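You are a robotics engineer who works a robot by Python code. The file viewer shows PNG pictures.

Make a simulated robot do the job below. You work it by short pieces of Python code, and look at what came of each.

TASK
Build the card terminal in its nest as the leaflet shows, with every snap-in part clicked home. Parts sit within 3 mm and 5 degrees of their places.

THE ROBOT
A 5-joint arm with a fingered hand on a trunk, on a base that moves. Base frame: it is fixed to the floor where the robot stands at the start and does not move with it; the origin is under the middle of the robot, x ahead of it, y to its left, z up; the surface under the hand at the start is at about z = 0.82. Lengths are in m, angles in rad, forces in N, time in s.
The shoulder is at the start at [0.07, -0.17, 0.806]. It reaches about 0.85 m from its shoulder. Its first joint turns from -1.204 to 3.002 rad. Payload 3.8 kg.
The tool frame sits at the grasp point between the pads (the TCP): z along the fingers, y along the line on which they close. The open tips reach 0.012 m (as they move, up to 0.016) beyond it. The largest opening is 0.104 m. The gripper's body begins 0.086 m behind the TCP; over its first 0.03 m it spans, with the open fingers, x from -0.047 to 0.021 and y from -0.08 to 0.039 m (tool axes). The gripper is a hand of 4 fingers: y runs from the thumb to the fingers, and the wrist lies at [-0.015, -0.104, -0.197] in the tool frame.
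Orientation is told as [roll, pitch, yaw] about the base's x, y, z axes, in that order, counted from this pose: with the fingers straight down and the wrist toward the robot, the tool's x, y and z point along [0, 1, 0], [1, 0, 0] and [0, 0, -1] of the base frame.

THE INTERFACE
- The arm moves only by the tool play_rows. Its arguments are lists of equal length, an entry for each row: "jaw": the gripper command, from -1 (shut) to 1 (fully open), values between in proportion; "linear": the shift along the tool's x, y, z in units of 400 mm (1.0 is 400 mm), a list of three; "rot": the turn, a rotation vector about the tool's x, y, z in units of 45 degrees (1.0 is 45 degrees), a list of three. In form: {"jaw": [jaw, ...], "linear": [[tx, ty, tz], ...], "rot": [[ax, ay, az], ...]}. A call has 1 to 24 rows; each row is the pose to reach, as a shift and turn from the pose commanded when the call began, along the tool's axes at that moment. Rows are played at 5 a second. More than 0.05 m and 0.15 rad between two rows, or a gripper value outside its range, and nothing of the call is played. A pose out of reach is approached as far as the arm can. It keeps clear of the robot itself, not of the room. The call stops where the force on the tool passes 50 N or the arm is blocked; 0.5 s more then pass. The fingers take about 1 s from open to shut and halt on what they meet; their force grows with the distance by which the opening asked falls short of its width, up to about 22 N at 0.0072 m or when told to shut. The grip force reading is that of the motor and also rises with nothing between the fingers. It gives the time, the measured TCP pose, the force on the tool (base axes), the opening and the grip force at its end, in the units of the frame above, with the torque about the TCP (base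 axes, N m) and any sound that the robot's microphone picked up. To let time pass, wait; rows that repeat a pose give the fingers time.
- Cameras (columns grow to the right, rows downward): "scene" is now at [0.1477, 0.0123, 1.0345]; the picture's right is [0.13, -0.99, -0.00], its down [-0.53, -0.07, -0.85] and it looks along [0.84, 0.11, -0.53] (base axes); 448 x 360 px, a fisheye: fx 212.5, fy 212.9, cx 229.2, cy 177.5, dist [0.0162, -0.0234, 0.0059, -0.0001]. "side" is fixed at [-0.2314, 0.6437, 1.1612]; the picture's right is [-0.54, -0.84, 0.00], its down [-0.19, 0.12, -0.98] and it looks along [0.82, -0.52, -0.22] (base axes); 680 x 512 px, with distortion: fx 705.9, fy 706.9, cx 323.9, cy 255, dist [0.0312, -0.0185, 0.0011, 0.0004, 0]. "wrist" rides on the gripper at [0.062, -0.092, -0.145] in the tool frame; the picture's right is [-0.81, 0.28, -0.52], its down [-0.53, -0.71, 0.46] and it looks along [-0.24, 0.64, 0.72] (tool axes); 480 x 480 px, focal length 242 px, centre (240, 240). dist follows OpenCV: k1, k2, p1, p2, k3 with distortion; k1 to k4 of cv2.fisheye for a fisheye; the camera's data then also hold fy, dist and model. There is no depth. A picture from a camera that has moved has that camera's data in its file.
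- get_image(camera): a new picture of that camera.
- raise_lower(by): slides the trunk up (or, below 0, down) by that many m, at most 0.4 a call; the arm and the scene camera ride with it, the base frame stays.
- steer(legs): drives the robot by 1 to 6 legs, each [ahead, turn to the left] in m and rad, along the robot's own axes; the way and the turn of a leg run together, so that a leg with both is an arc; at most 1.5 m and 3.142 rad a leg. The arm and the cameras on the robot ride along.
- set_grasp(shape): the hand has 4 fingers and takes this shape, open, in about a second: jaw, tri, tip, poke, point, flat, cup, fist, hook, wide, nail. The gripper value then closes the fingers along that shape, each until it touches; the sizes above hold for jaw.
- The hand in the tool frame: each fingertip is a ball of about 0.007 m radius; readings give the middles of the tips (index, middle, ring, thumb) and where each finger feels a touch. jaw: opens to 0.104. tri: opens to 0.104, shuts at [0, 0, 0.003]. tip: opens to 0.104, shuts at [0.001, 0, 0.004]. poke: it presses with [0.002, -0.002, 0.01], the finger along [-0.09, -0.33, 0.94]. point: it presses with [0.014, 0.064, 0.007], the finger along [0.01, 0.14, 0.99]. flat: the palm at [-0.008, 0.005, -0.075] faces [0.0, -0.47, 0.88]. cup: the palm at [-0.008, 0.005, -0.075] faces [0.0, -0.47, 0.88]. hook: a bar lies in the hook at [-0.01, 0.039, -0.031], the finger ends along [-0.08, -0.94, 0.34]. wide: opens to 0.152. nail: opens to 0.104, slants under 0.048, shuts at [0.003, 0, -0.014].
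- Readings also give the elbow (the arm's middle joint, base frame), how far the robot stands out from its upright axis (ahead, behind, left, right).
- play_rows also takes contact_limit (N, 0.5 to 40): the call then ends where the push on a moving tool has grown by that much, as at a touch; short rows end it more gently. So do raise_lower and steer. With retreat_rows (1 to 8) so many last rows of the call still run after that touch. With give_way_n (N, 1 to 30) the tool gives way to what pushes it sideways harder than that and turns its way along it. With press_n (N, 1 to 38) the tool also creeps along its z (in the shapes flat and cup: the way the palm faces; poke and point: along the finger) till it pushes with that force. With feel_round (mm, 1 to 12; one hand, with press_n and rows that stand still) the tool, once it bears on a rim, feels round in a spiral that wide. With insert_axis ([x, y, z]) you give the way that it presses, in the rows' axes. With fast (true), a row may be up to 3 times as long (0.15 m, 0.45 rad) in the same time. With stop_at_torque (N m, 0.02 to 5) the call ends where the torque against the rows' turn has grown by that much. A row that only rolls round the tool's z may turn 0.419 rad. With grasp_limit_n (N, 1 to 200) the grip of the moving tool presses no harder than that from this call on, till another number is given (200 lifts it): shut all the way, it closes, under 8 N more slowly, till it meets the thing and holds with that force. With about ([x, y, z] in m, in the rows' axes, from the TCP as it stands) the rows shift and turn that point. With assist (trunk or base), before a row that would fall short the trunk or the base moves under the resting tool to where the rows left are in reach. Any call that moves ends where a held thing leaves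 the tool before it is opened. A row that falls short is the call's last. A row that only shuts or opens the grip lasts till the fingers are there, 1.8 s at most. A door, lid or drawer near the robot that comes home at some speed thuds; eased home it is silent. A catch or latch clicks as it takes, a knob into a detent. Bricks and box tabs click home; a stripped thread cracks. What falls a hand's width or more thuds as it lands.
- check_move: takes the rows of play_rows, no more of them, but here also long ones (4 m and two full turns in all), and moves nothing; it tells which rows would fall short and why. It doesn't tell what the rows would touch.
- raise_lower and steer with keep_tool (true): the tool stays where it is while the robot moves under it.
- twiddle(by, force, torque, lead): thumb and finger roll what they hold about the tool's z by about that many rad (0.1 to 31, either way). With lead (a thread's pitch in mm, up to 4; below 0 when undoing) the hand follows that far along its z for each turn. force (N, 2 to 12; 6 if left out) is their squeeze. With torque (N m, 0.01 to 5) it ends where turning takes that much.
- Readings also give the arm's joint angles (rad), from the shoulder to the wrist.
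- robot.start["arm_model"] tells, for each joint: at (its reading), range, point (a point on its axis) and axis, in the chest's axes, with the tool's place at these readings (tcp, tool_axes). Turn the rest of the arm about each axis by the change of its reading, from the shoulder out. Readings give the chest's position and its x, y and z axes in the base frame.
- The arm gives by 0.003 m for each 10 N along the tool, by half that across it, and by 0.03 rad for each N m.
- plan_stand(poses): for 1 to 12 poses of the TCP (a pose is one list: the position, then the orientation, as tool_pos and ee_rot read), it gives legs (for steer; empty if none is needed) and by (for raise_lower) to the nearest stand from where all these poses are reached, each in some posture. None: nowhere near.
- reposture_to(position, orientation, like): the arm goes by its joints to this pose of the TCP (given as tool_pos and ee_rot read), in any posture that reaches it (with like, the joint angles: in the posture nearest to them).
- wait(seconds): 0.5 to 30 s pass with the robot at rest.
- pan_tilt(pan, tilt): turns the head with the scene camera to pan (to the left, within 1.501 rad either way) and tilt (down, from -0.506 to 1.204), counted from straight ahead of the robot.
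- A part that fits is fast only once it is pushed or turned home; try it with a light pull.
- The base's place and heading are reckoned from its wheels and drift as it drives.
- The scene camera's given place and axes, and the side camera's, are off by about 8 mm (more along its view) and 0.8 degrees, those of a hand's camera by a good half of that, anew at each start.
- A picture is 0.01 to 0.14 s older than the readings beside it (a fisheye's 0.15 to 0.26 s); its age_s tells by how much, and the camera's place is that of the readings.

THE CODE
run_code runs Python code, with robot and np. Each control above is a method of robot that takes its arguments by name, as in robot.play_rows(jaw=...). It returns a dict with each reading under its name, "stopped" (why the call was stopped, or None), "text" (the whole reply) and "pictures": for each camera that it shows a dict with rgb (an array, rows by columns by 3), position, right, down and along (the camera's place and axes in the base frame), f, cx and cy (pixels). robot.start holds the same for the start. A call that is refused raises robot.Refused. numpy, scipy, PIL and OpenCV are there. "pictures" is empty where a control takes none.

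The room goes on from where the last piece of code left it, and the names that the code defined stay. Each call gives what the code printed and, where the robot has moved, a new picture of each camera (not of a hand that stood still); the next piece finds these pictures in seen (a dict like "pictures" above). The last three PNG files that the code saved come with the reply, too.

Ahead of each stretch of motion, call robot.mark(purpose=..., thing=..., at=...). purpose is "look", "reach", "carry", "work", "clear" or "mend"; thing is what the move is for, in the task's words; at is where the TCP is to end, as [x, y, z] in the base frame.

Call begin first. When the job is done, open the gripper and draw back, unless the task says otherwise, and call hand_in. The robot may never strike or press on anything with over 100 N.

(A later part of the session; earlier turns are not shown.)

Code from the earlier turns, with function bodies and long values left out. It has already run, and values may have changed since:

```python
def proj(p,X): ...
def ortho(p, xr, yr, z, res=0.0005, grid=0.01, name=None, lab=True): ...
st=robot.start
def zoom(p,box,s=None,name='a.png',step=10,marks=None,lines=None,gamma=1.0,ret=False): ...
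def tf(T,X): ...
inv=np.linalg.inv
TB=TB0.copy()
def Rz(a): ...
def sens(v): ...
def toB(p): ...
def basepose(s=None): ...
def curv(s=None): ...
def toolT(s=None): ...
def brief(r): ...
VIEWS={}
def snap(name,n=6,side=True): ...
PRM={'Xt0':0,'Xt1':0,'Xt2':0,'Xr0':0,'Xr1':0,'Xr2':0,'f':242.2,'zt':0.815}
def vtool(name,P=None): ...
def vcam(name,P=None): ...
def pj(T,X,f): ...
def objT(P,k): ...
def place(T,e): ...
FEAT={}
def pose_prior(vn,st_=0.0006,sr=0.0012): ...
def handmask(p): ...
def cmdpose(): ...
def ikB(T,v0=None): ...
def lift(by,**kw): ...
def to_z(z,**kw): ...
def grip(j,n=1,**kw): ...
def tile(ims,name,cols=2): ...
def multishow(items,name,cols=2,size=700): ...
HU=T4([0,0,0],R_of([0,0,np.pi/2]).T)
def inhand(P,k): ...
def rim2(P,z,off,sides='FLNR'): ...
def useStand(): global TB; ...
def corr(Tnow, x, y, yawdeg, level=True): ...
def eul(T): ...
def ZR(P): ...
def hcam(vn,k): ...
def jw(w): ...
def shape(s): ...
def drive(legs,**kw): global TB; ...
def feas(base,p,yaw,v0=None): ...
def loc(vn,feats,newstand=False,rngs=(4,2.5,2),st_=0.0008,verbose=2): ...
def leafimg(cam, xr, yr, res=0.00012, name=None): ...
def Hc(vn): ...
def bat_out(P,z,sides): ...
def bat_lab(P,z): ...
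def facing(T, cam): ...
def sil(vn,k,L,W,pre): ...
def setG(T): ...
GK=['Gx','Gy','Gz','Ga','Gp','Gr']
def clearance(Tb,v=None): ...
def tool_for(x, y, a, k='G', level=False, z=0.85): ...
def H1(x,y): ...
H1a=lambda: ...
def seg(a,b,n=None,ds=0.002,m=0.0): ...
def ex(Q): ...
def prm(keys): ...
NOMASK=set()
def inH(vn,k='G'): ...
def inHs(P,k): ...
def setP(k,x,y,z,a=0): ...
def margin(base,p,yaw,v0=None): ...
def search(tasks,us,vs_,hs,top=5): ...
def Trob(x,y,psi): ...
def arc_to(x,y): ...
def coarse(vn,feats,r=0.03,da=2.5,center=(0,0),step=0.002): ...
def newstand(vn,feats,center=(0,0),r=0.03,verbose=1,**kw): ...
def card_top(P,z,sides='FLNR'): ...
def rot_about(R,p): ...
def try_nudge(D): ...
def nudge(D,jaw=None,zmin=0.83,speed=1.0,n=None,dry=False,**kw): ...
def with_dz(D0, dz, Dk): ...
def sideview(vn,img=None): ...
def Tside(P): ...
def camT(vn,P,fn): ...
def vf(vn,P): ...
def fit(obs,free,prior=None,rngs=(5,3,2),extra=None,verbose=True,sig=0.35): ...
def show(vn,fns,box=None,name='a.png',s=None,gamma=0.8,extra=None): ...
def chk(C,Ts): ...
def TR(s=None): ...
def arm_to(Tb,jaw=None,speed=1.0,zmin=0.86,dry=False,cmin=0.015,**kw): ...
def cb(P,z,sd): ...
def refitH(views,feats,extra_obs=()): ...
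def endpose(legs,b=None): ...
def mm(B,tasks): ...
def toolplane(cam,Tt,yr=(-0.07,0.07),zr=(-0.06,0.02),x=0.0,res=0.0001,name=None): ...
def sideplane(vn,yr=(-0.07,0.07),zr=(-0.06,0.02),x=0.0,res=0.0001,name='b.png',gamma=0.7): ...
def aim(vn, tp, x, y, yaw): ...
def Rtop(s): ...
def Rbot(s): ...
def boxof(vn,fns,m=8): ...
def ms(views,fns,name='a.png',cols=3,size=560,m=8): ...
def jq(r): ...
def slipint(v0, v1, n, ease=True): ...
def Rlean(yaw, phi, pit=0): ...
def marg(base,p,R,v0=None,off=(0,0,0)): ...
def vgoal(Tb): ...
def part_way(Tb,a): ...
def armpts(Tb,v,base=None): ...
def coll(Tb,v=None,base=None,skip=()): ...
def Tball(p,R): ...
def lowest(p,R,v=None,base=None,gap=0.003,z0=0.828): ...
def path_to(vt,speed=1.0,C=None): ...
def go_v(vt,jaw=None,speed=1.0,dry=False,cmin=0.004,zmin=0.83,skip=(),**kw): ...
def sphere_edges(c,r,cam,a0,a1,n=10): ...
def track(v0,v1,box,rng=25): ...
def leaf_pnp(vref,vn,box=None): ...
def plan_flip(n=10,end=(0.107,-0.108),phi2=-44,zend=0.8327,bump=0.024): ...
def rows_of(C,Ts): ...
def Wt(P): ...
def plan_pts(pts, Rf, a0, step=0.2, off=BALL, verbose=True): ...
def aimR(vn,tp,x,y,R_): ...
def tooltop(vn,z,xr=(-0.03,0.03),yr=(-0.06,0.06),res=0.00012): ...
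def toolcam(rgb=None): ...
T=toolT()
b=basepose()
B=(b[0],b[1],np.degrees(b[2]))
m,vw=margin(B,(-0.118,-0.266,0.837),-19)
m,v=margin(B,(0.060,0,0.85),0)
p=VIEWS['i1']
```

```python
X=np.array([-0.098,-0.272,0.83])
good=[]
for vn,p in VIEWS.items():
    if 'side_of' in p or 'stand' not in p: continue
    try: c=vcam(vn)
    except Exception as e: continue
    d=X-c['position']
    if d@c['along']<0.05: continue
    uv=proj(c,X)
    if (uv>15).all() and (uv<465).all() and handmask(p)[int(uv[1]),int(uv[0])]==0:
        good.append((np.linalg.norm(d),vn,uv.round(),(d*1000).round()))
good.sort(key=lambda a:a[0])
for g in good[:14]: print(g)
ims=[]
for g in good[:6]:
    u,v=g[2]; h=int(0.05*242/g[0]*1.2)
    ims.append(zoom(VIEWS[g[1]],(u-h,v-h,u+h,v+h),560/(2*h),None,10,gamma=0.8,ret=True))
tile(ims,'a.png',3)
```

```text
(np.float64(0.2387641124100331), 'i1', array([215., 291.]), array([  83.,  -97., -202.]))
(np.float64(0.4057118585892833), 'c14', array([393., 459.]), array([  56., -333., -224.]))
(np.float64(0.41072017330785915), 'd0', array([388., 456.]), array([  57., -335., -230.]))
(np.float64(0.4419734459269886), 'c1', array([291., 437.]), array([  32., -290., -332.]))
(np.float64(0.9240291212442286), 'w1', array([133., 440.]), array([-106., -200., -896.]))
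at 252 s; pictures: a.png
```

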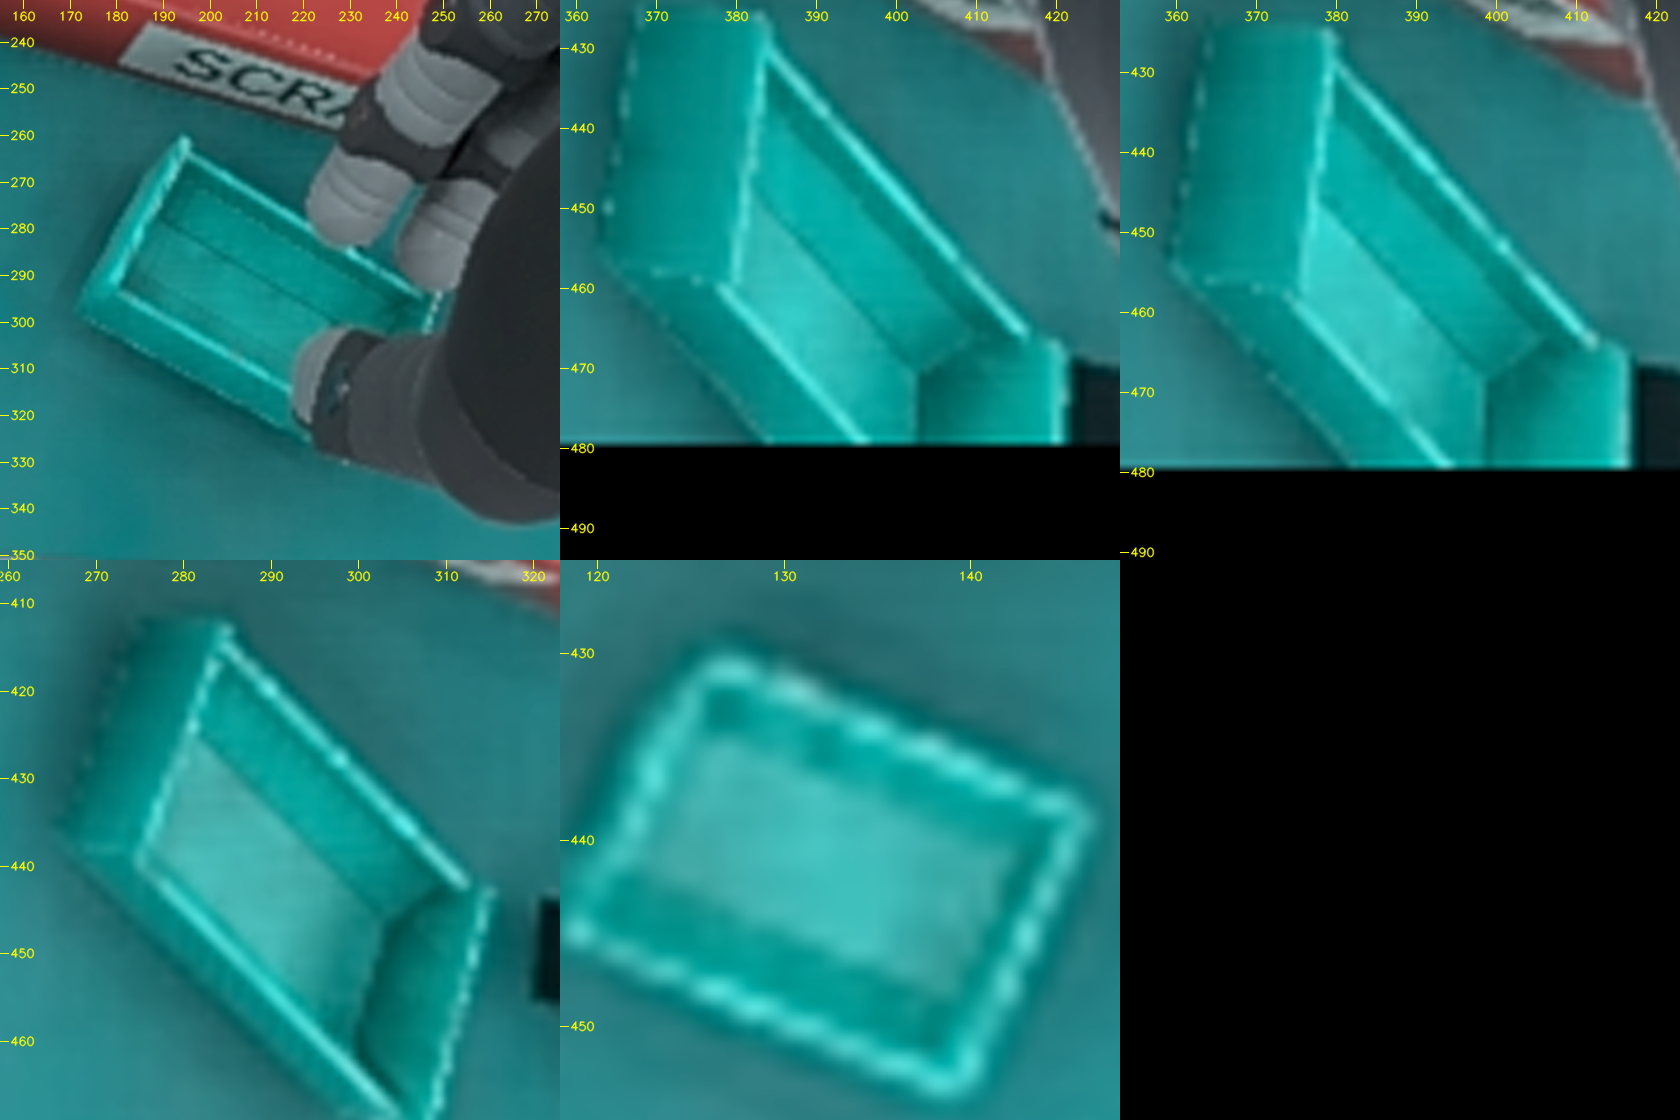

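```python
setP('V',-0.1025,-0.271,0.8195,-19)
PRM.update({'VX':0.0165,'VY':0.0335,'VHl':0.0145,'VHe':0.0175,'VHc':0.009,'VHf':0.0015,'Vxb':0.008,'Vt':0.0008})
def wedges(P):
    X,Y,Hl,He,Hc,Hf,xb,t=[P[k] for k in ('VX','VY','VHl','VHe','VHc','VHf','Vxb','Vt')]
    return {'tF':seg((X,-Y,Hl),(X,Y,Hl),14,m=0.1),'tN':seg((-X,Y,Hl),(-X,-Y,Hl),14,m=0.1),
     'tL':seg((X,Y,He),(-X,Y,He),8,m=0.15),'tR':seg((-X,-Y,He),(X,-Y,He),8,m=0.15),
     'bN':seg((-X-t,Y,0),(-X-t,-Y,0),14,m=0.08),'bL':seg((X,Y+t,0),(-X,Y+t,0),8,m=0.15),
     'bF':seg((X+t,-Y,0),(X+t,Y,0),14,m=0.08),'bR':seg((-X,-Y-t,0),(X,-Y-t,0),8,m=0.15),
     'cT':seg((X-t,-Y*0.9,Hc),(X-t,Y*0.2,Hc),8),'cB':seg((xb,-Y*0.9,Hf),(xb,Y*0.1,Hf),8),'cBn':seg((-xb,Y*0.6,Hf),(-xb,-Y*0.1,Hf),8)}
for k in wedges(PRM):
    mode,thr=('ridge',6) if k[0]=='t' else ('any',3)
    FEAT['V'+k]=((lambda P,k=k: place(objT(P,'V'),wedges(P)[k])),mode,thr)
    FEAT['GV'+k]=((lambda P,k=k: place(inhand(P,'G'),wedges(P)[k])),mode,thr,'tool')
    FEAT['V1'+k]=((lambda P,k=k: place(inHs(P,'V1'),wedges(P)[k])),mode,thr)
VF=['VtF','VtN','VtL','VtR','VbN','VbL','VcT','VcB']
ms(['i1','c14','c1','d0'],VF,'a.png',2,700)
```

```text
at 252 s; pictures: a.png
```

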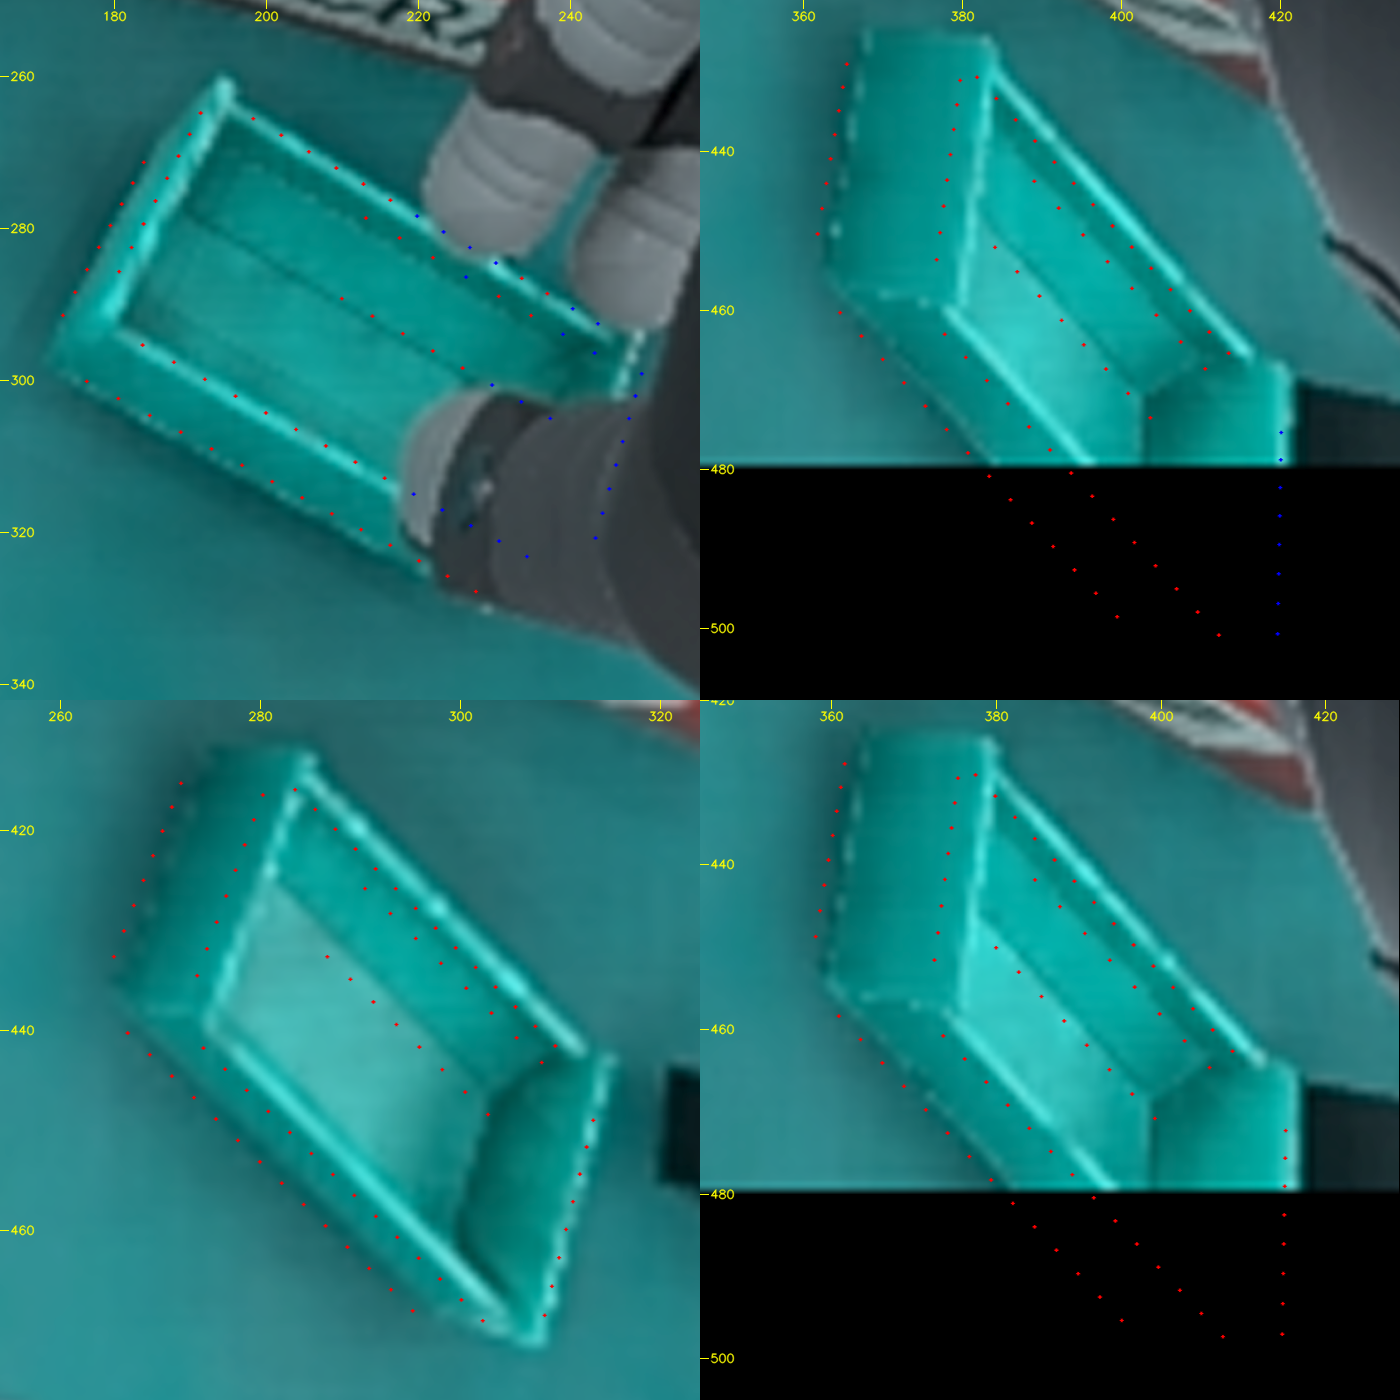

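```python
def dupv(vn):
    VIEWS[vn+'x']=dict(VIEWS[vn])
    for c in ['t0','t1','t2','r0','r1','r2']: PRM[vn+'x.'+c]=PRM.get(vn+'.'+c,0)
    return vn+'x'
vs=[dupv(v) for v in ['c14','c1','d0']]
NOMASK.update(['VtR'])
pri={}
for v in vs: pri.update(pose_prior(v,0.002,0.003))
for v in vs: pri[v+'.t2']=(PRM[v+'.t2'],0.0007)
FEAT['VtRf']=((lambda P: place(objT(P,'V'),seg((P['VX']*0.55,-P['VY'],P['VHe']),(P['VX']*0.9,-P['VY'],P['VHe']),3))),'ridge',5); NOMASK.add('VtRf')
obs=[(v,f) for v in vs for f in ['VtF','VtN','VtL','VtR','VcB']]+[('i1',f) for f in ['VtF','VtN','VtL','VtRf','VcB']]
fit(obs,['Vx','Vy','Va','VY']+list(pri),pri,rngs=(4,3,2))
obs+=[(v,f) for v in vs+['i1'] for f in ['VbN','VbL','VcT']]
fit(obs,['Vx','Vy','Va','VY','VX','VHl','VHe','VHc','VHf','Vxb']+list(pri),pri,rngs=(2,1.5,1.5))
ms(['i1']+vs,VF+['VcBn'],'a.png',2,700)
```

```text
c14x:VtF 14/14 0.12 | c14x:VtN 5/14 0.55 | c14x:VtL 8/8 0.19 | c14x:VtR 1/8 0.36 | c14x:VcB 7/8 0.76 | c1x:VtF 14/14 0.13 | c1x:VtN 14/14 0.23 | c1x:VtL 8/8 0.25 | c1x:VtR 8/8 0.10 | c1x:VcB 8/8 0.50 | d0x:VtF 14/14 0.15 | d0x:VtN 6/14 0.56 | d0x:VtL 8/8 0.26 | d0x:VtR 2/8 0.24 | d0x:VcB 8/8 0.90 | i1:VtF 8/14 0.10 | i1:VtN 10/14 0.14 | i1:VtL 8/8 0.26 | i1:VtRf 3/3 1.21 | i1:VcB 5/8 1.00
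Vx=-102.70(0.17)  Vy=-269.66(0.29)  Va=-20.05(0.33)  VY=30.90(0.22)
c14x:VtF 14/14 0.06 | c14x:VtN 6/14 0.16 | c14x:VtL 8/8 0.13 | c14x:VtR 2/8 0.25 | c14x:VcB 8/8 0.18 | c1x:VtF 14/14 0.04 | c1x:VtN 14/14 0.13 | c1x:VtL 8/8 0.23 | c1x:VtR 8/8 0.09 | c1x:VcB 8/8 0.16 | d0x:VtF 14/14 0.18 | d0x:VtN 7/14 0.17 | d0x:VtL 8/8 0.19 | d0x:VtR 2/8 0.15 | d0x:VcB 8/8 0.18 | i1:VtF 9/14 0.14 | i1:VtN 10/14 0.10 | i1:VtL 8/8 0.24 | i1:VtRf 2/3 1.37 | i1:VcB 4/8 0.13 | c14x:VbN 7/14 0.27 | c14x:VbL 8/8 0.47 | c14x:VcT 8/8 0.04 | c1x:VbN 14/14 0.24 | c1x:VbL 4/8 0.66 | c1x:VcT 8/8 0.16 | d0x:VbN 7/14 0.39 | d0x:VbL 8/8 0.44 | d0x:VcT 8/8 0.08 | i1:VbN 14/14 0.19 | i1:VbL 8/8 0.24 | i1:VcT 5/8 0.26
Vx=-103.23(0.18)  Vy=-268.34(0.26)  Va=-19.54(0.25)  VY=30.55(0.21)  VX=16.16(0.10)  VHl=16.36(0.33)  VHe=20.18(0.26)  VHc=15.34(0.44)  VHf=1.10(1.27)  Vxb=8.20(0.74)
at 252 s; pictures: a.png
```

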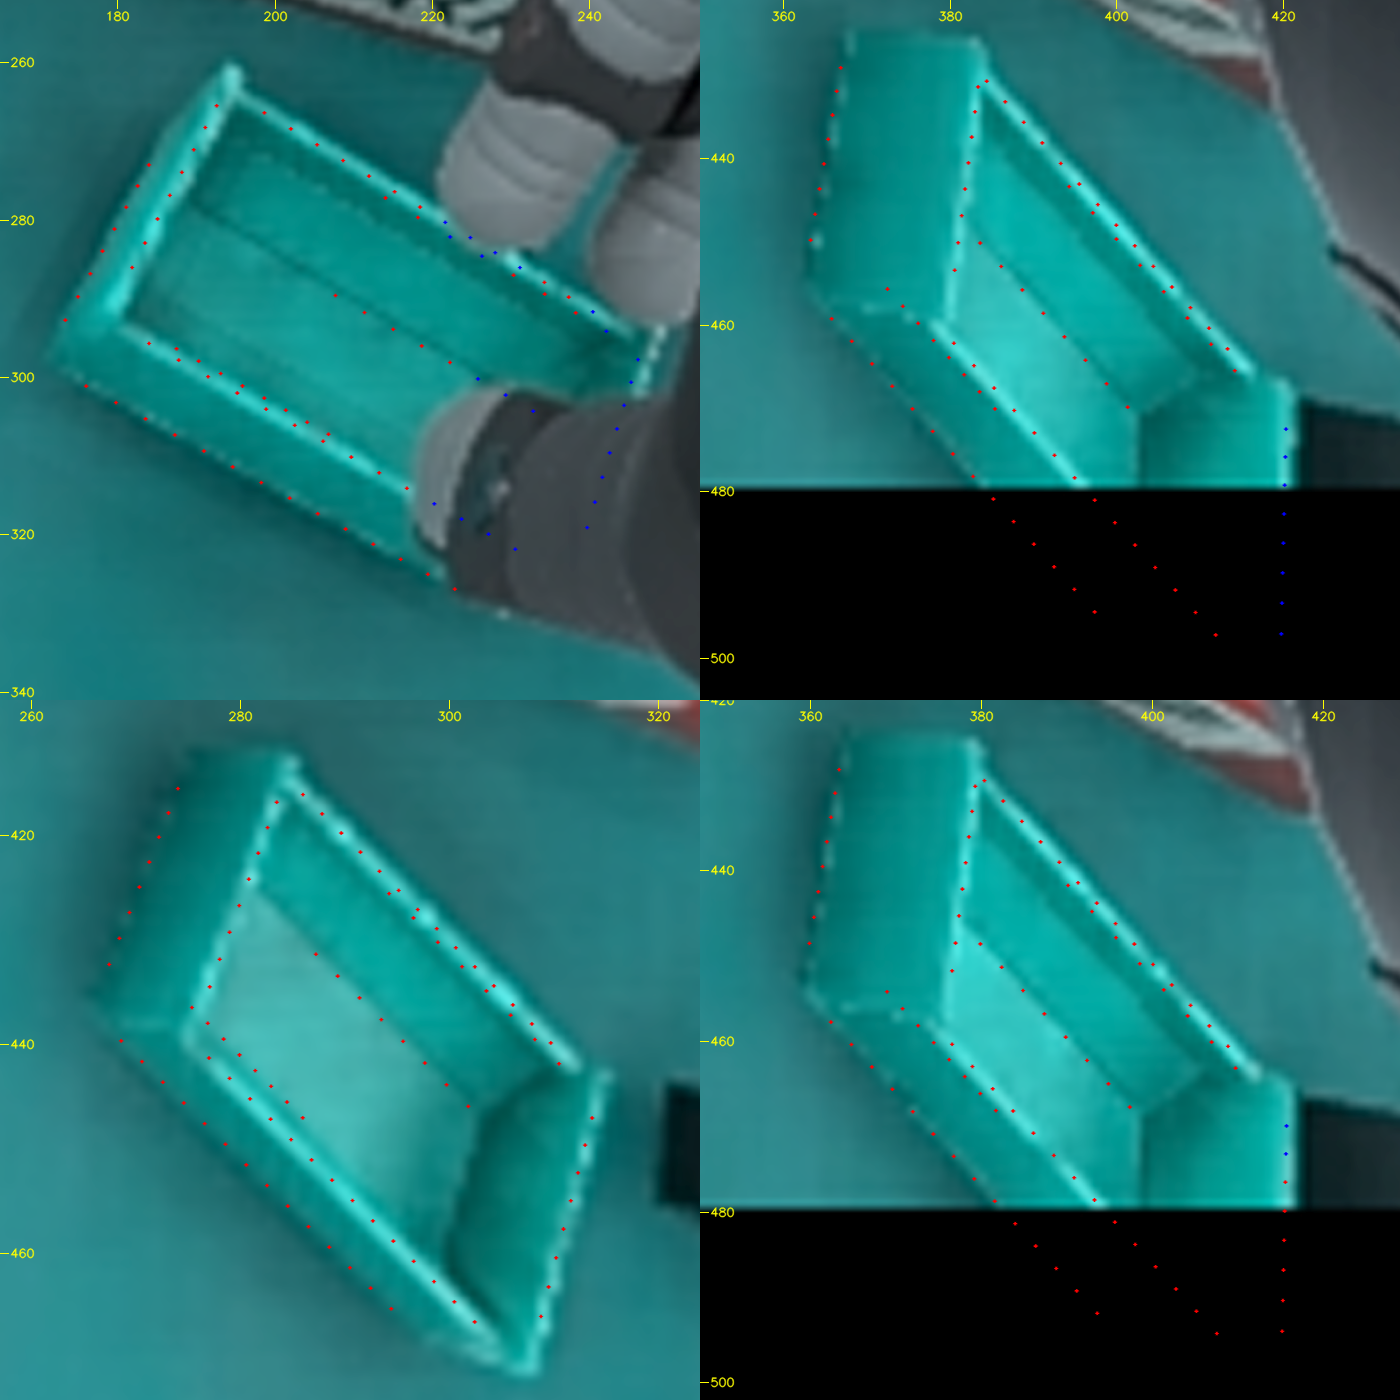

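```python
PRM['VHc']=0.0085
FEAT['VcT']=(FEAT['VcT'][0],(0,0.5,0.5),2)
FEAT['VtRf']=((lambda P: place(objT(P,'V'),seg((P['VX']*0.55,-P['VY'],P['VHe']),(P['VX']*0.95,-P['VY'],P['VHe']),5))),'ridge',5)
PRM['VY']=0.0315; PRM['Vy']-=0.0008
obs=[o for o in obs if o!=('c1x','VcT')]
fit(obs,['Vx','Vy','Va','VY','VX','VHl','VHe','VHc','VHf','Vxb']+list(pri),pri,rngs=(2,1.5,1.5))
ms(['i1']+vs,VF+['VcBn'],'a.png',2,700)
print(st['fingertips'])
```

```text
c14x:VtF 14/14 0.06 | c14x:VtN 6/14 0.20 | c14x:VtL 8/8 0.13 | c14x:VtR 1/8 0.53 | c14x:VcB 8/8 0.19 | c1x:VtF 14/14 0.05 | c1x:VtN 14/14 0.15 | c1x:VtL 8/8 0.30 | c1x:VtR 8/8 0.16 | c1x:VcB 8/8 0.18 | d0x:VtF 14/14 0.23 | d0x:VtN 6/14 0.21 | d0x:VtL 8/8 0.20 | d0x:VtR 2/8 0.43 | d0x:VcB 8/8 0.17 | i1:VtF 8/14 0.10 | i1:VtN 10/14 0.08 | i1:VtL 8/8 0.21 | i1:VtRf 5/5 0.84 | i1:VcB 5/8 0.29 | c14x:VbN 7/14 0.28 | c14x:VbL 8/8 0.47 | c14x:VcT 8/8 0.17 | c1x:VbN 14/14 0.22 | c1x:VbL 4/8 0.72 | d0x:VbN 7/14 0.39 | d0x:VbL 8/8 0.45 | d0x:VcT 8/8 0.18 | i1:VbN 14/14 0.20 | i1:VbL 8/8 0.30 | i1:VcT 7/8 0.24
Vx=-103.33(0.18)  Vy=-268.68(0.24)  Va=-19.61(0.25)  VY=30.84(0.21)  VX=16.20(0.10)  VHl=16.31(0.33)  VHe=20.20(0.27)  VHc=9.12(0.46)  VHf=1.32(1.29)  Vxb=8.04(0.76)
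[[0.0087, 0.0129, 0.0041], [-0.0087, 0.0141, 0.0034], [-0.0253, -0.0069, -0.057], [-0.0005, -0.0147, 0.0025]]
at 252 s; pictures: a.png
```

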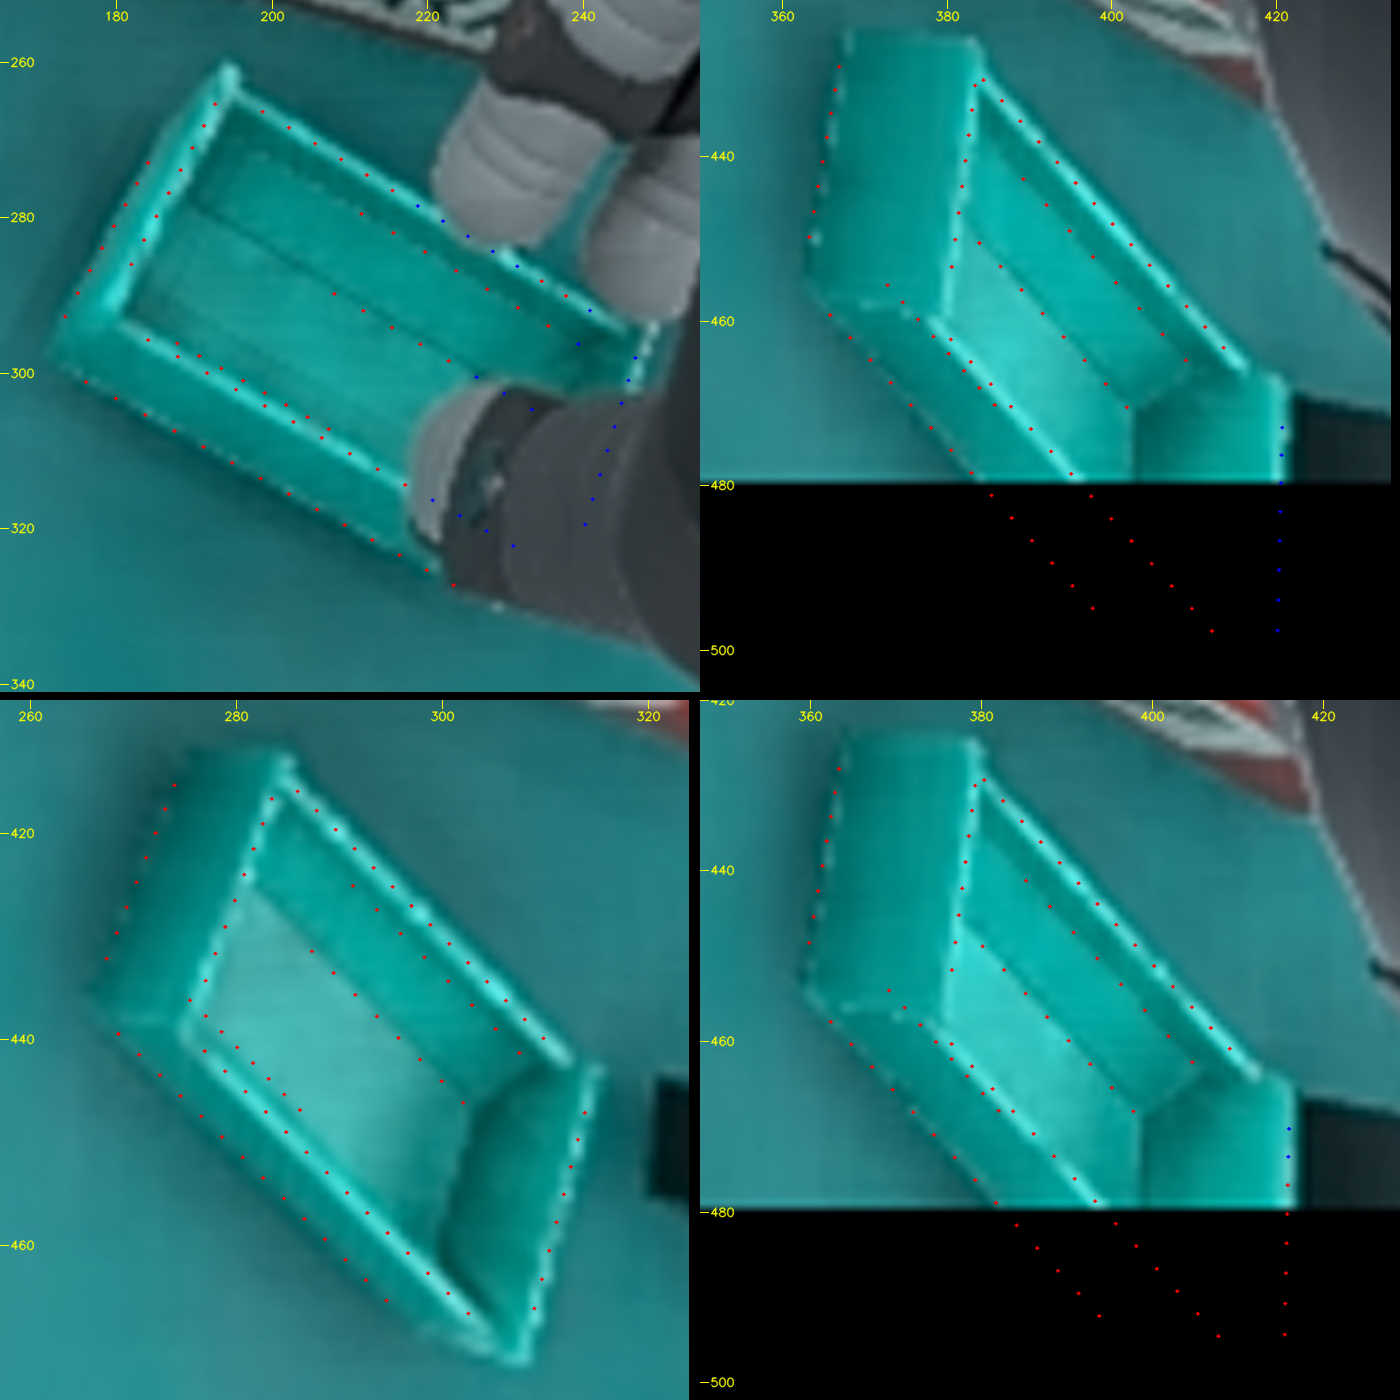

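```python
fit([('i1',f) for f in ['VtF','VtN','VtL','VtRf','VbN','VbL']],['Vx','Vy','Va'],rngs=(2,1.5))
Tv=objT(PRM,'V'); wp=tf(Tv,[-PRM['VX'],0,0]); print(wp)
Rw=Rlean(np.degrees(PRM['Va']),0,-4.5)
D=aimR('i1',[0,-0.0005,0.0033],wp[0],wp[1],Rw)
dz=nudge(D,dry=True); print(dz)
Tb=D@TB@cmdpose(); print(ikB(inv(TB)@Tb).round(2))
Tl=Tb.copy(); Tl[2,3]=0.8368; print(coll(Tl,None,skip=('well',)))
for pit in (0,-4.5):
  for ps in (0,):
    print(pit,marg((-0.4694,0.316,18.6),[0.06,0,0.85],Rlean(ps,0,pit),np.array([-1.0,1.82,1.85,-0.48,2.09,1.27])))
```

```text
i1:VtF 8/14 0.14 | i1:VtN 10/14 0.08 | i1:VtL 8/8 0.20 | i1:VtRf 5/5 0.81 | i1:VbN 14/14 0.18 | i1:VbL 8/8 0.27
Vx=-103.38(0.11)  Vy=-268.64(0.14)  Va=-19.83(0.39)
[-0.1186 -0.2631  0.8195]
nudge mm [ -0.55   2.07 -40.06] chest off -0.5
-0.04006441124039417
[-0.57  0.87  0.77  0.24  1.32  1.49]
(0.0183, 'tray', 0)
0 (np.float64(0.3338139255883185), array([-1.0002,  1.8192,  1.8539, -0.4825,  2.0866,  1.2698]))
-4.5 (np.float64(0.2412601143844087), array([-0.8932,  1.6642,  1.8986, -0.5418,  1.9132,  1.2618]))
at 252 s; pictures: scene, wrist, side
```

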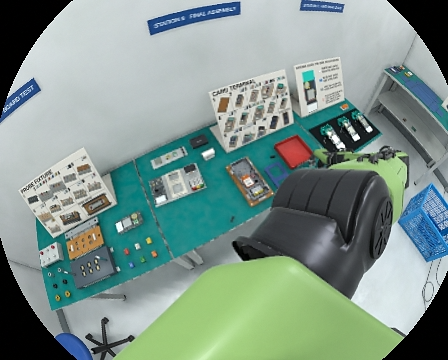

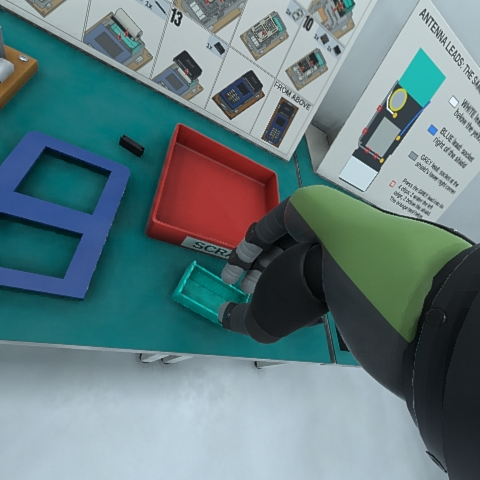

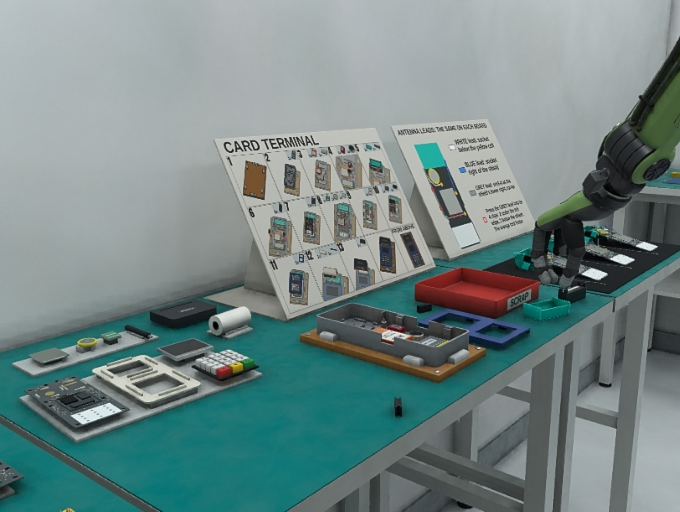

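```python
robot.mark(purpose='reach',thing='paper well',at=toB([wp[0],wp[1],0.837]).tolist())
nudge(D,n=4,contact_limit=4)
snap('i2'); sideview('i2')
PRM_save={k:PRM[k] for k in ('Vx','Vy','Va')}
fit([('i2',f) for f in ['VtF','VtN','VtL','VbN','VbL']],['Vx','Vy','Va'],rngs=(4,2,1.5))
show('i2',VF,(140,200,320,380),'a.png')
print('well in tool',eul(inv(vtool('i2')@HU)@objT(PRM,'V')))
```

```text
nudge mm [ -0.55   2.07 -40.06] chest off -0.5
t 254.3 stop None | tcp [-118.8 -264.4  843.1] rpy [  0.06  -4.41 -19.87] | F [0.0, -0.8, -0.6] M [0.0, 0.0, -0.01] | w 0.0142 gf 0.1 | base [-469.5  316.2] 18.58 chest 1.4496
   >> joints allow a turn about the tool's z of: [0.0, 0.0]
i2:VtF 3/14 0.35 | i2:VtN 8/14 0.14 | i2:VtL 8/8 0.24 | i2:VbN 7/14 0.13 | i2:VbL 8/8 0.25
Vx=-102.52(0.21)  Vy=-268.67(0.14)  Va=-19.83(0.68)
well in tool [ -1.52  14.85 -24.81] mm [-0.05  4.41 90.04] deg
at 254 s; pictures: scene, wrist, side, a.png
```

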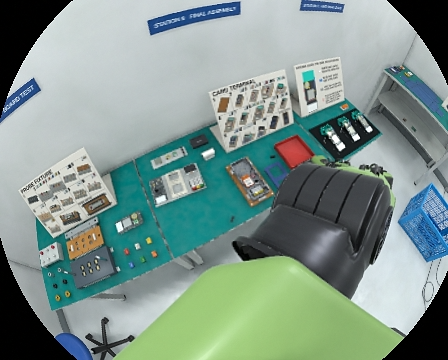

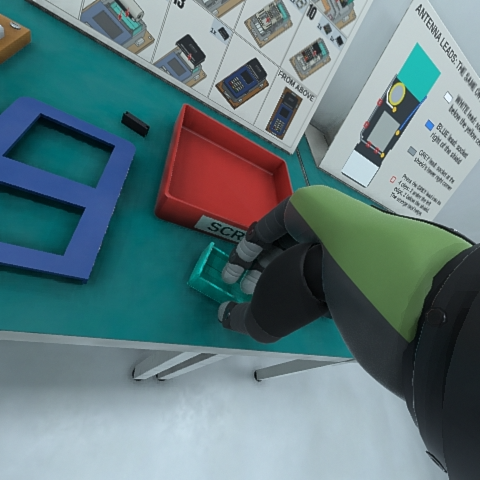

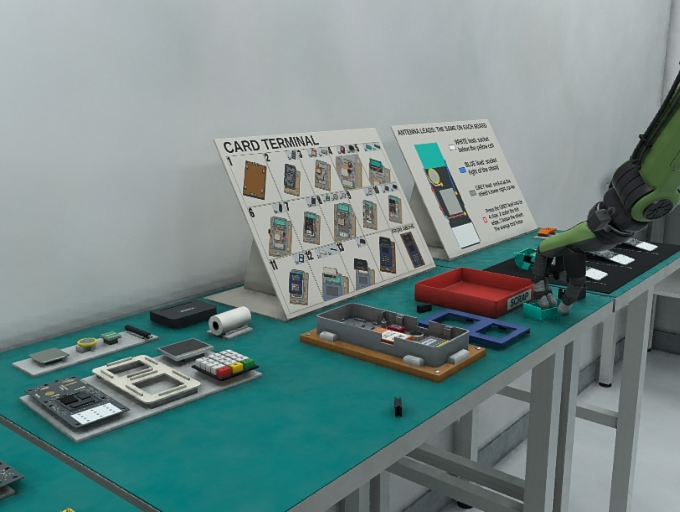

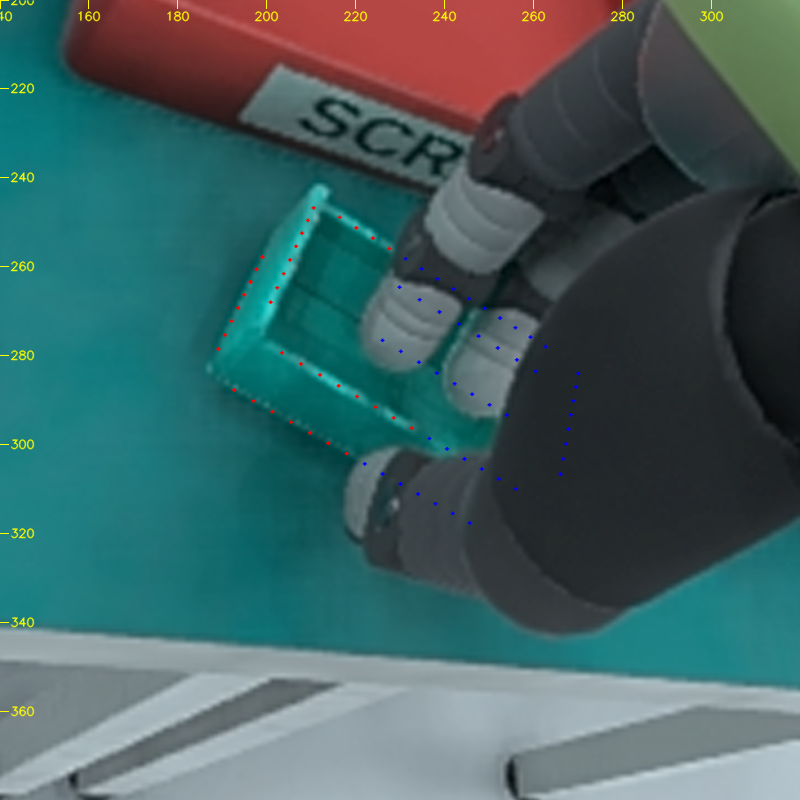

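```python
lift(-0.0065,contact_limit=3)
grip(-1,grasp_limit_n=4)
snap('i3'); sideview('i3')
setG(inv(vtool('i3')@HU)@objT(PRM,'V'))
GVF=['GVtF','GVtN','GVtL','GVbN','GVbL']
g0={k:(PRM[k],0.003 if k[1] in 'xyz' else 0.1) for k in GK}; g0['Gz']=(PRM['Gz'],0.001)
fit([('i3',f) for f in GVF],GK,g0,rngs=(3,2,1.5))
show('i3',GVF,(170,210,300,340),'a.png')
```

```text
t 255.6 stop the force on the tool changed by as much as was asked; the commanded pose is now the measured one | tcp [-119.3 -263.8  836.1] rpy [  0.    -4.76 -19.81] | F [0.4, 0.3, 1.3] M [-0.01, -0.06, -0.04] | w 0.0142 gf 0.1 | base [-469.4  316.3] 18.58 chest 1.4456
   >> touch: [-, [-0.008, 0.0307, 0.0024], -, -]
   >> stopped: the force on the tool changed by as much as was asked; the commanded pose is now the measured one
t 256.9 stop None | tcp [-119.5 -264.1  836.3] rpy [  0.    -4.76 -19.81] | F [0.2, -1.2, 2.6] M [0.01, -0.01, -0.01] | w 0.0002 gf 3.8 | base [-469.5  316.3] 18.59 chest 1.4457
   >> mean force: [0.29, -0.35, 0.84]
   >> touch: [[0.0091, -0.0007, 0.0061], [-0.0046, 0.0019, 0.0113], -, [0.0003, -0.0026, 0.004]]
   >> joints allow a turn about the tool's z of: [0.0, 0.0]
   tips [[0.0104, 0.0039, 0.0058], [-0.0079, 0.0052, 0.0054], [-0.0252, -0.0072, -0.0586], [-0.0003, -0.0092, 0.0036]]
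i3:GVtF 3/14 0.05 | i3:GVtN 2/14 0.07 | i3:GVtL 8/8 0.12 | i3:GVbN 7/14 0.12 | i3:GVbL 8/8 0.14
Gx=-2.55(0.26)  Gy=13.91(0.61)  Gz=-18.23(0.86)  Ga=90.17(0.77)  Gp=4.47(1.06)  Gr=1.07(0.65)
at 257 s; pictures: scene, wrist, side, a.png
```

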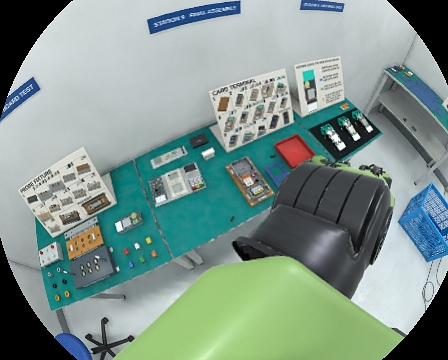

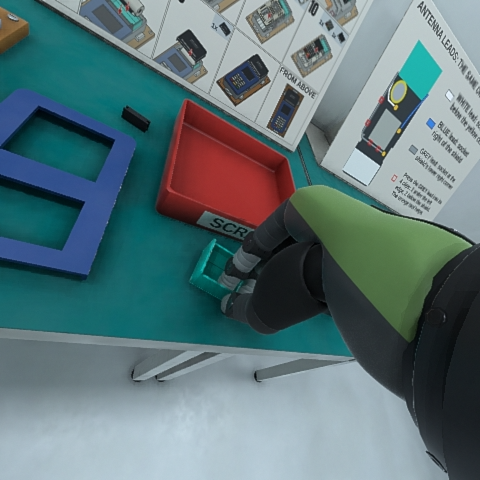

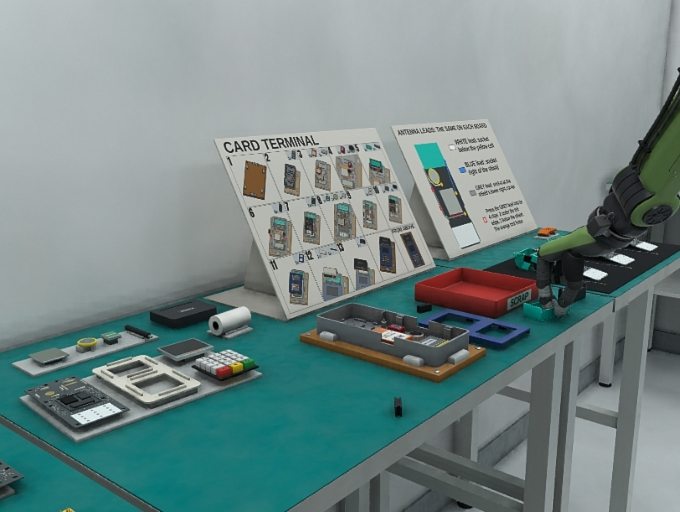

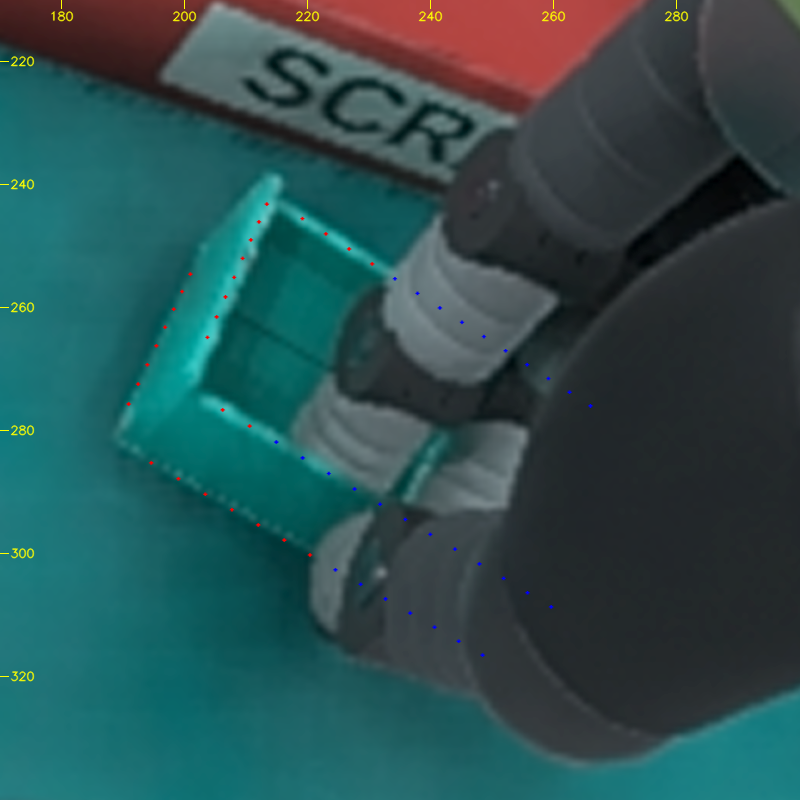

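```python
pw=H1(0.076-PRM['VX'],0)
robot.mark(purpose='carry',thing='paper well',at=toB([pw[0],pw[1],0.85]).tolist())
lift(0.038)
snap('i4'); sideview('i4')
g0={k:(PRM[k],0.003 if k[1] in 'xyz' else 0.15) for k in GK}; g0['Gz']=(PRM['Gz'],0.002)
fit([('i4',f) for f in GVF],GK,g0,rngs=(3,2,1.5))
show('i4',GVF,(170,210,300,340),'a.png')
print(st['fingertips'])
```

```text
t 258.0 stop None | tcp [-120.4 -264.6  874.4] rpy [  0.11  -4.47 -19.87] | F [0.3, 0.7, -0.4] M [0.03, 0.04, -0.02] | w 0.0002 gf 3.3 | base [-469.4  316.4] 18.59 chest 1.4792
   >> touch: [[0.0073, -0.0019, 0.0028], [-0.0098, -0.0002, 0.0064], -, [0.0, -0.0038, 0.0056]]
i4:GVtF 2/14 1.89 | i4:GVtN 3/14 0.05 | i4:GVtL 8/8 0.07 | i4:GVbN 6/14 0.08 | i4:GVbL 8/8 0.09
Gx=-4.50(0.40)  Gy=14.03(0.91)  Gz=-17.65(1.85)  Ga=96.90(0.77)  Gp=0.23(1.10)  Gr=2.01(0.66)
[[0.0078, 0.0027, 0.0039], [-0.009, 0.0049, 0.006], [-0.0252, -0.0057, -0.0633], [0.0007, -0.009, 0.0037]]
at 258 s; pictures: scene, wrist, side, a.png
```

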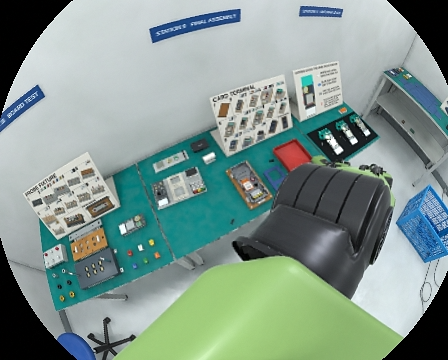

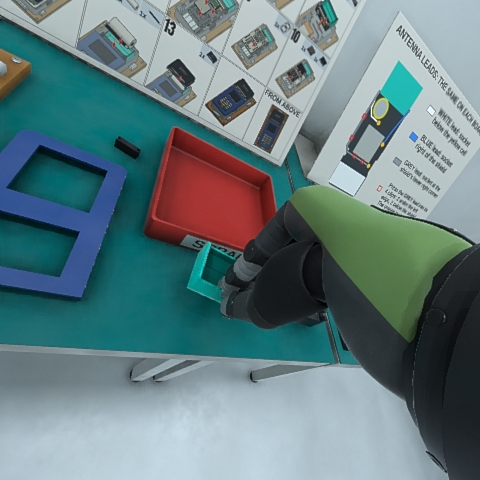

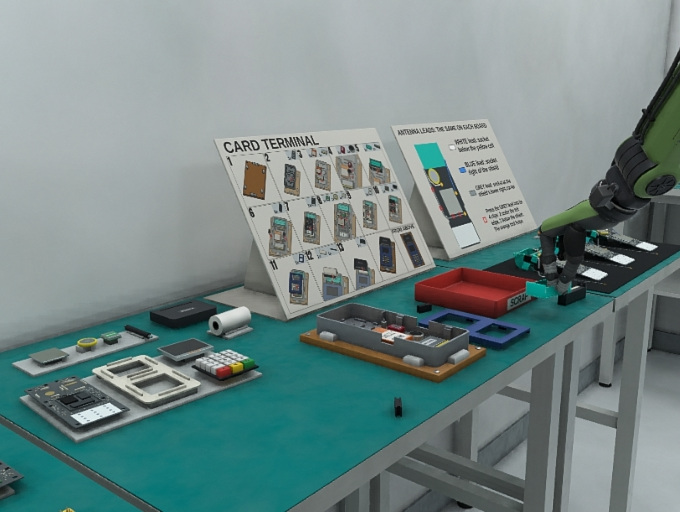

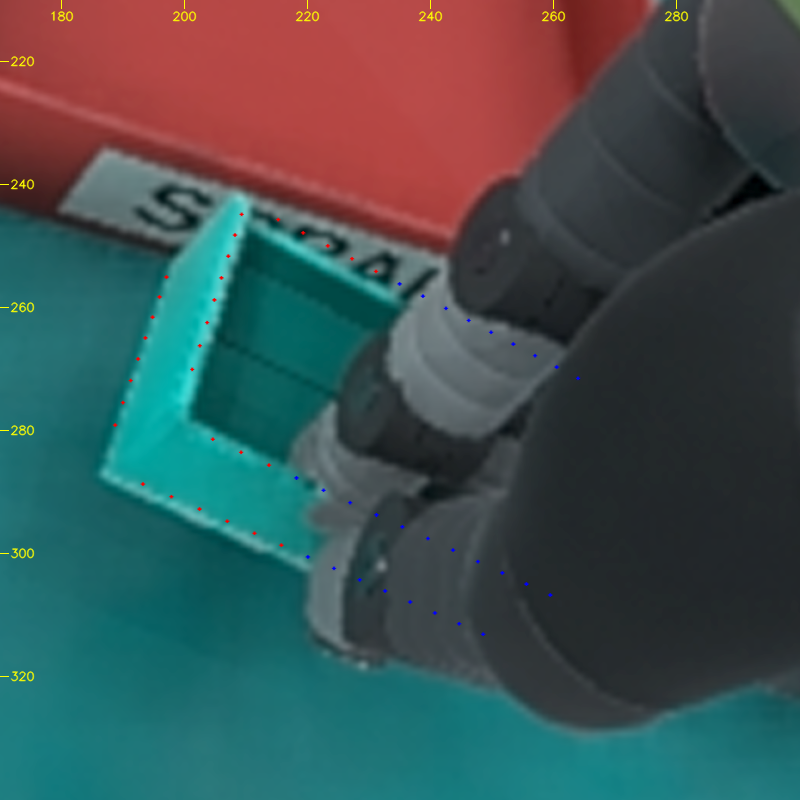

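```python
def wedges2(P):
    X,Y,Hl,He,Hc,Hf,xb,t=[P[k] for k in ('VX','VY','VHl','VHe','VHc','VHf','Vxb','Vt')]
    return {'iN':seg((-X+t,Y-0.002,Hl),(-X+t,Y-0.016,Hl),6),'iL':seg((X,Y-t,He),(-X,Y-t,He),8,m=0.15),'iF':seg((X-t,Y-0.024,Hl),(X-t,Y-0.004,Hl),8),
     'oF':seg((X+t,Y-0.024,Hl),(X+t,Y-0.004,Hl),8),'vF':seg((X+t,Y+t,He),(X+t,Y+t,0),6,m=0.15),'cB2':seg((xb,Y-0.016,Hf),(xb,Y-0.007,Hf),5),
     'oN':seg((-X-t,Y-0.001,0),(-X-t,Y-0.024,0),8),'oL':seg((X,Y+t,0),(-X,Y+t,0),8,m=0.12)}
for k in wedges2(PRM):
    mode,thr=((0,-0.5,-0.5),8) if k[0]=='i' else (('valley',2) if k=='cB2' else ((-0.5,0.7,0.3),6))
    FEAT['GV'+k]=((lambda P,k=k: place(inhand(P,'G'),wedges2(P)[k])),mode,thr,'tool')
    FEAT['V1'+k]=((lambda P,k=k: place(inHs(P,'V1'),wedges2(P)[k])),mode,thr)
    NOMASK.add('GV'+k)
GV2=['GViN','GViL','GViF','GVvF','GVoN','GVoL','GVcB2']
g0={k:(PRM[k],0.004 if k[1] in 'xyz' else 0.2) for k in GK}
fit([('i4',f) for f in GV2],GK,g0,rngs=(3,2,1.5))
show('i4',GV2,(170,210,300,340),'a.png')
def wire(T,P=PRM):
    X,Y,Hl,He=P['VX']+P['Vt'],P['VY']+P['Vt'],P['VHl'],P['VHe']
    L=[[(X,Y,0),(-X,Y,0),(-X,-Y,0),(X,-Y,0),(X,Y,0)],[(X,Y,0),(X,Y,He),(-X,Y,He),(-X,Y,0)],[(X,-Y,0),(X,-Y,He),(-X,-Y,He),(-X,-Y,0)],[(X,Y,Hl),(X,-Y,Hl)],[(-X,Y,Hl),(-X,-Y,Hl)]]
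    return [tf(T,np.array(l,float)) for l in L]
Tw=vtool('i4')@inhand(PRM,'G'); print(eul(Tw))
Ls=[pj(Tside(PRM),l,vf('i4s',PRM)) for l in wire(Tw)]; A=np.vstack(Ls); c=A.mean(0)
zoom(VIEWS['i4s'],(c[0]-50,c[1]-35,c[0]+50,c[1]+35),10,'b.png',lines=Ls)
```

```text
i4:GViN 6/6 0.24 | i4:GViL 8/8 0.24 | i4:GViF 8/8 0.19 | i4:GVvF 6/6 0.33 | i4:GVoN 8/8 0.12 | i4:GVoL 8/8 0.09 | i4:GVcB2 4/5 1.06
Gx=-3.83(0.25)  Gy=12.02(0.81)  Gz=-19.73(1.20)  Ga=96.42(0.65)  Gp=6.90(0.76)  Gr=2.59(0.66)
[-106.38 -265.57  855.67] mm [  2.21   2.44 -13.47] deg
at 258 s; pictures: a.png, b.png
```

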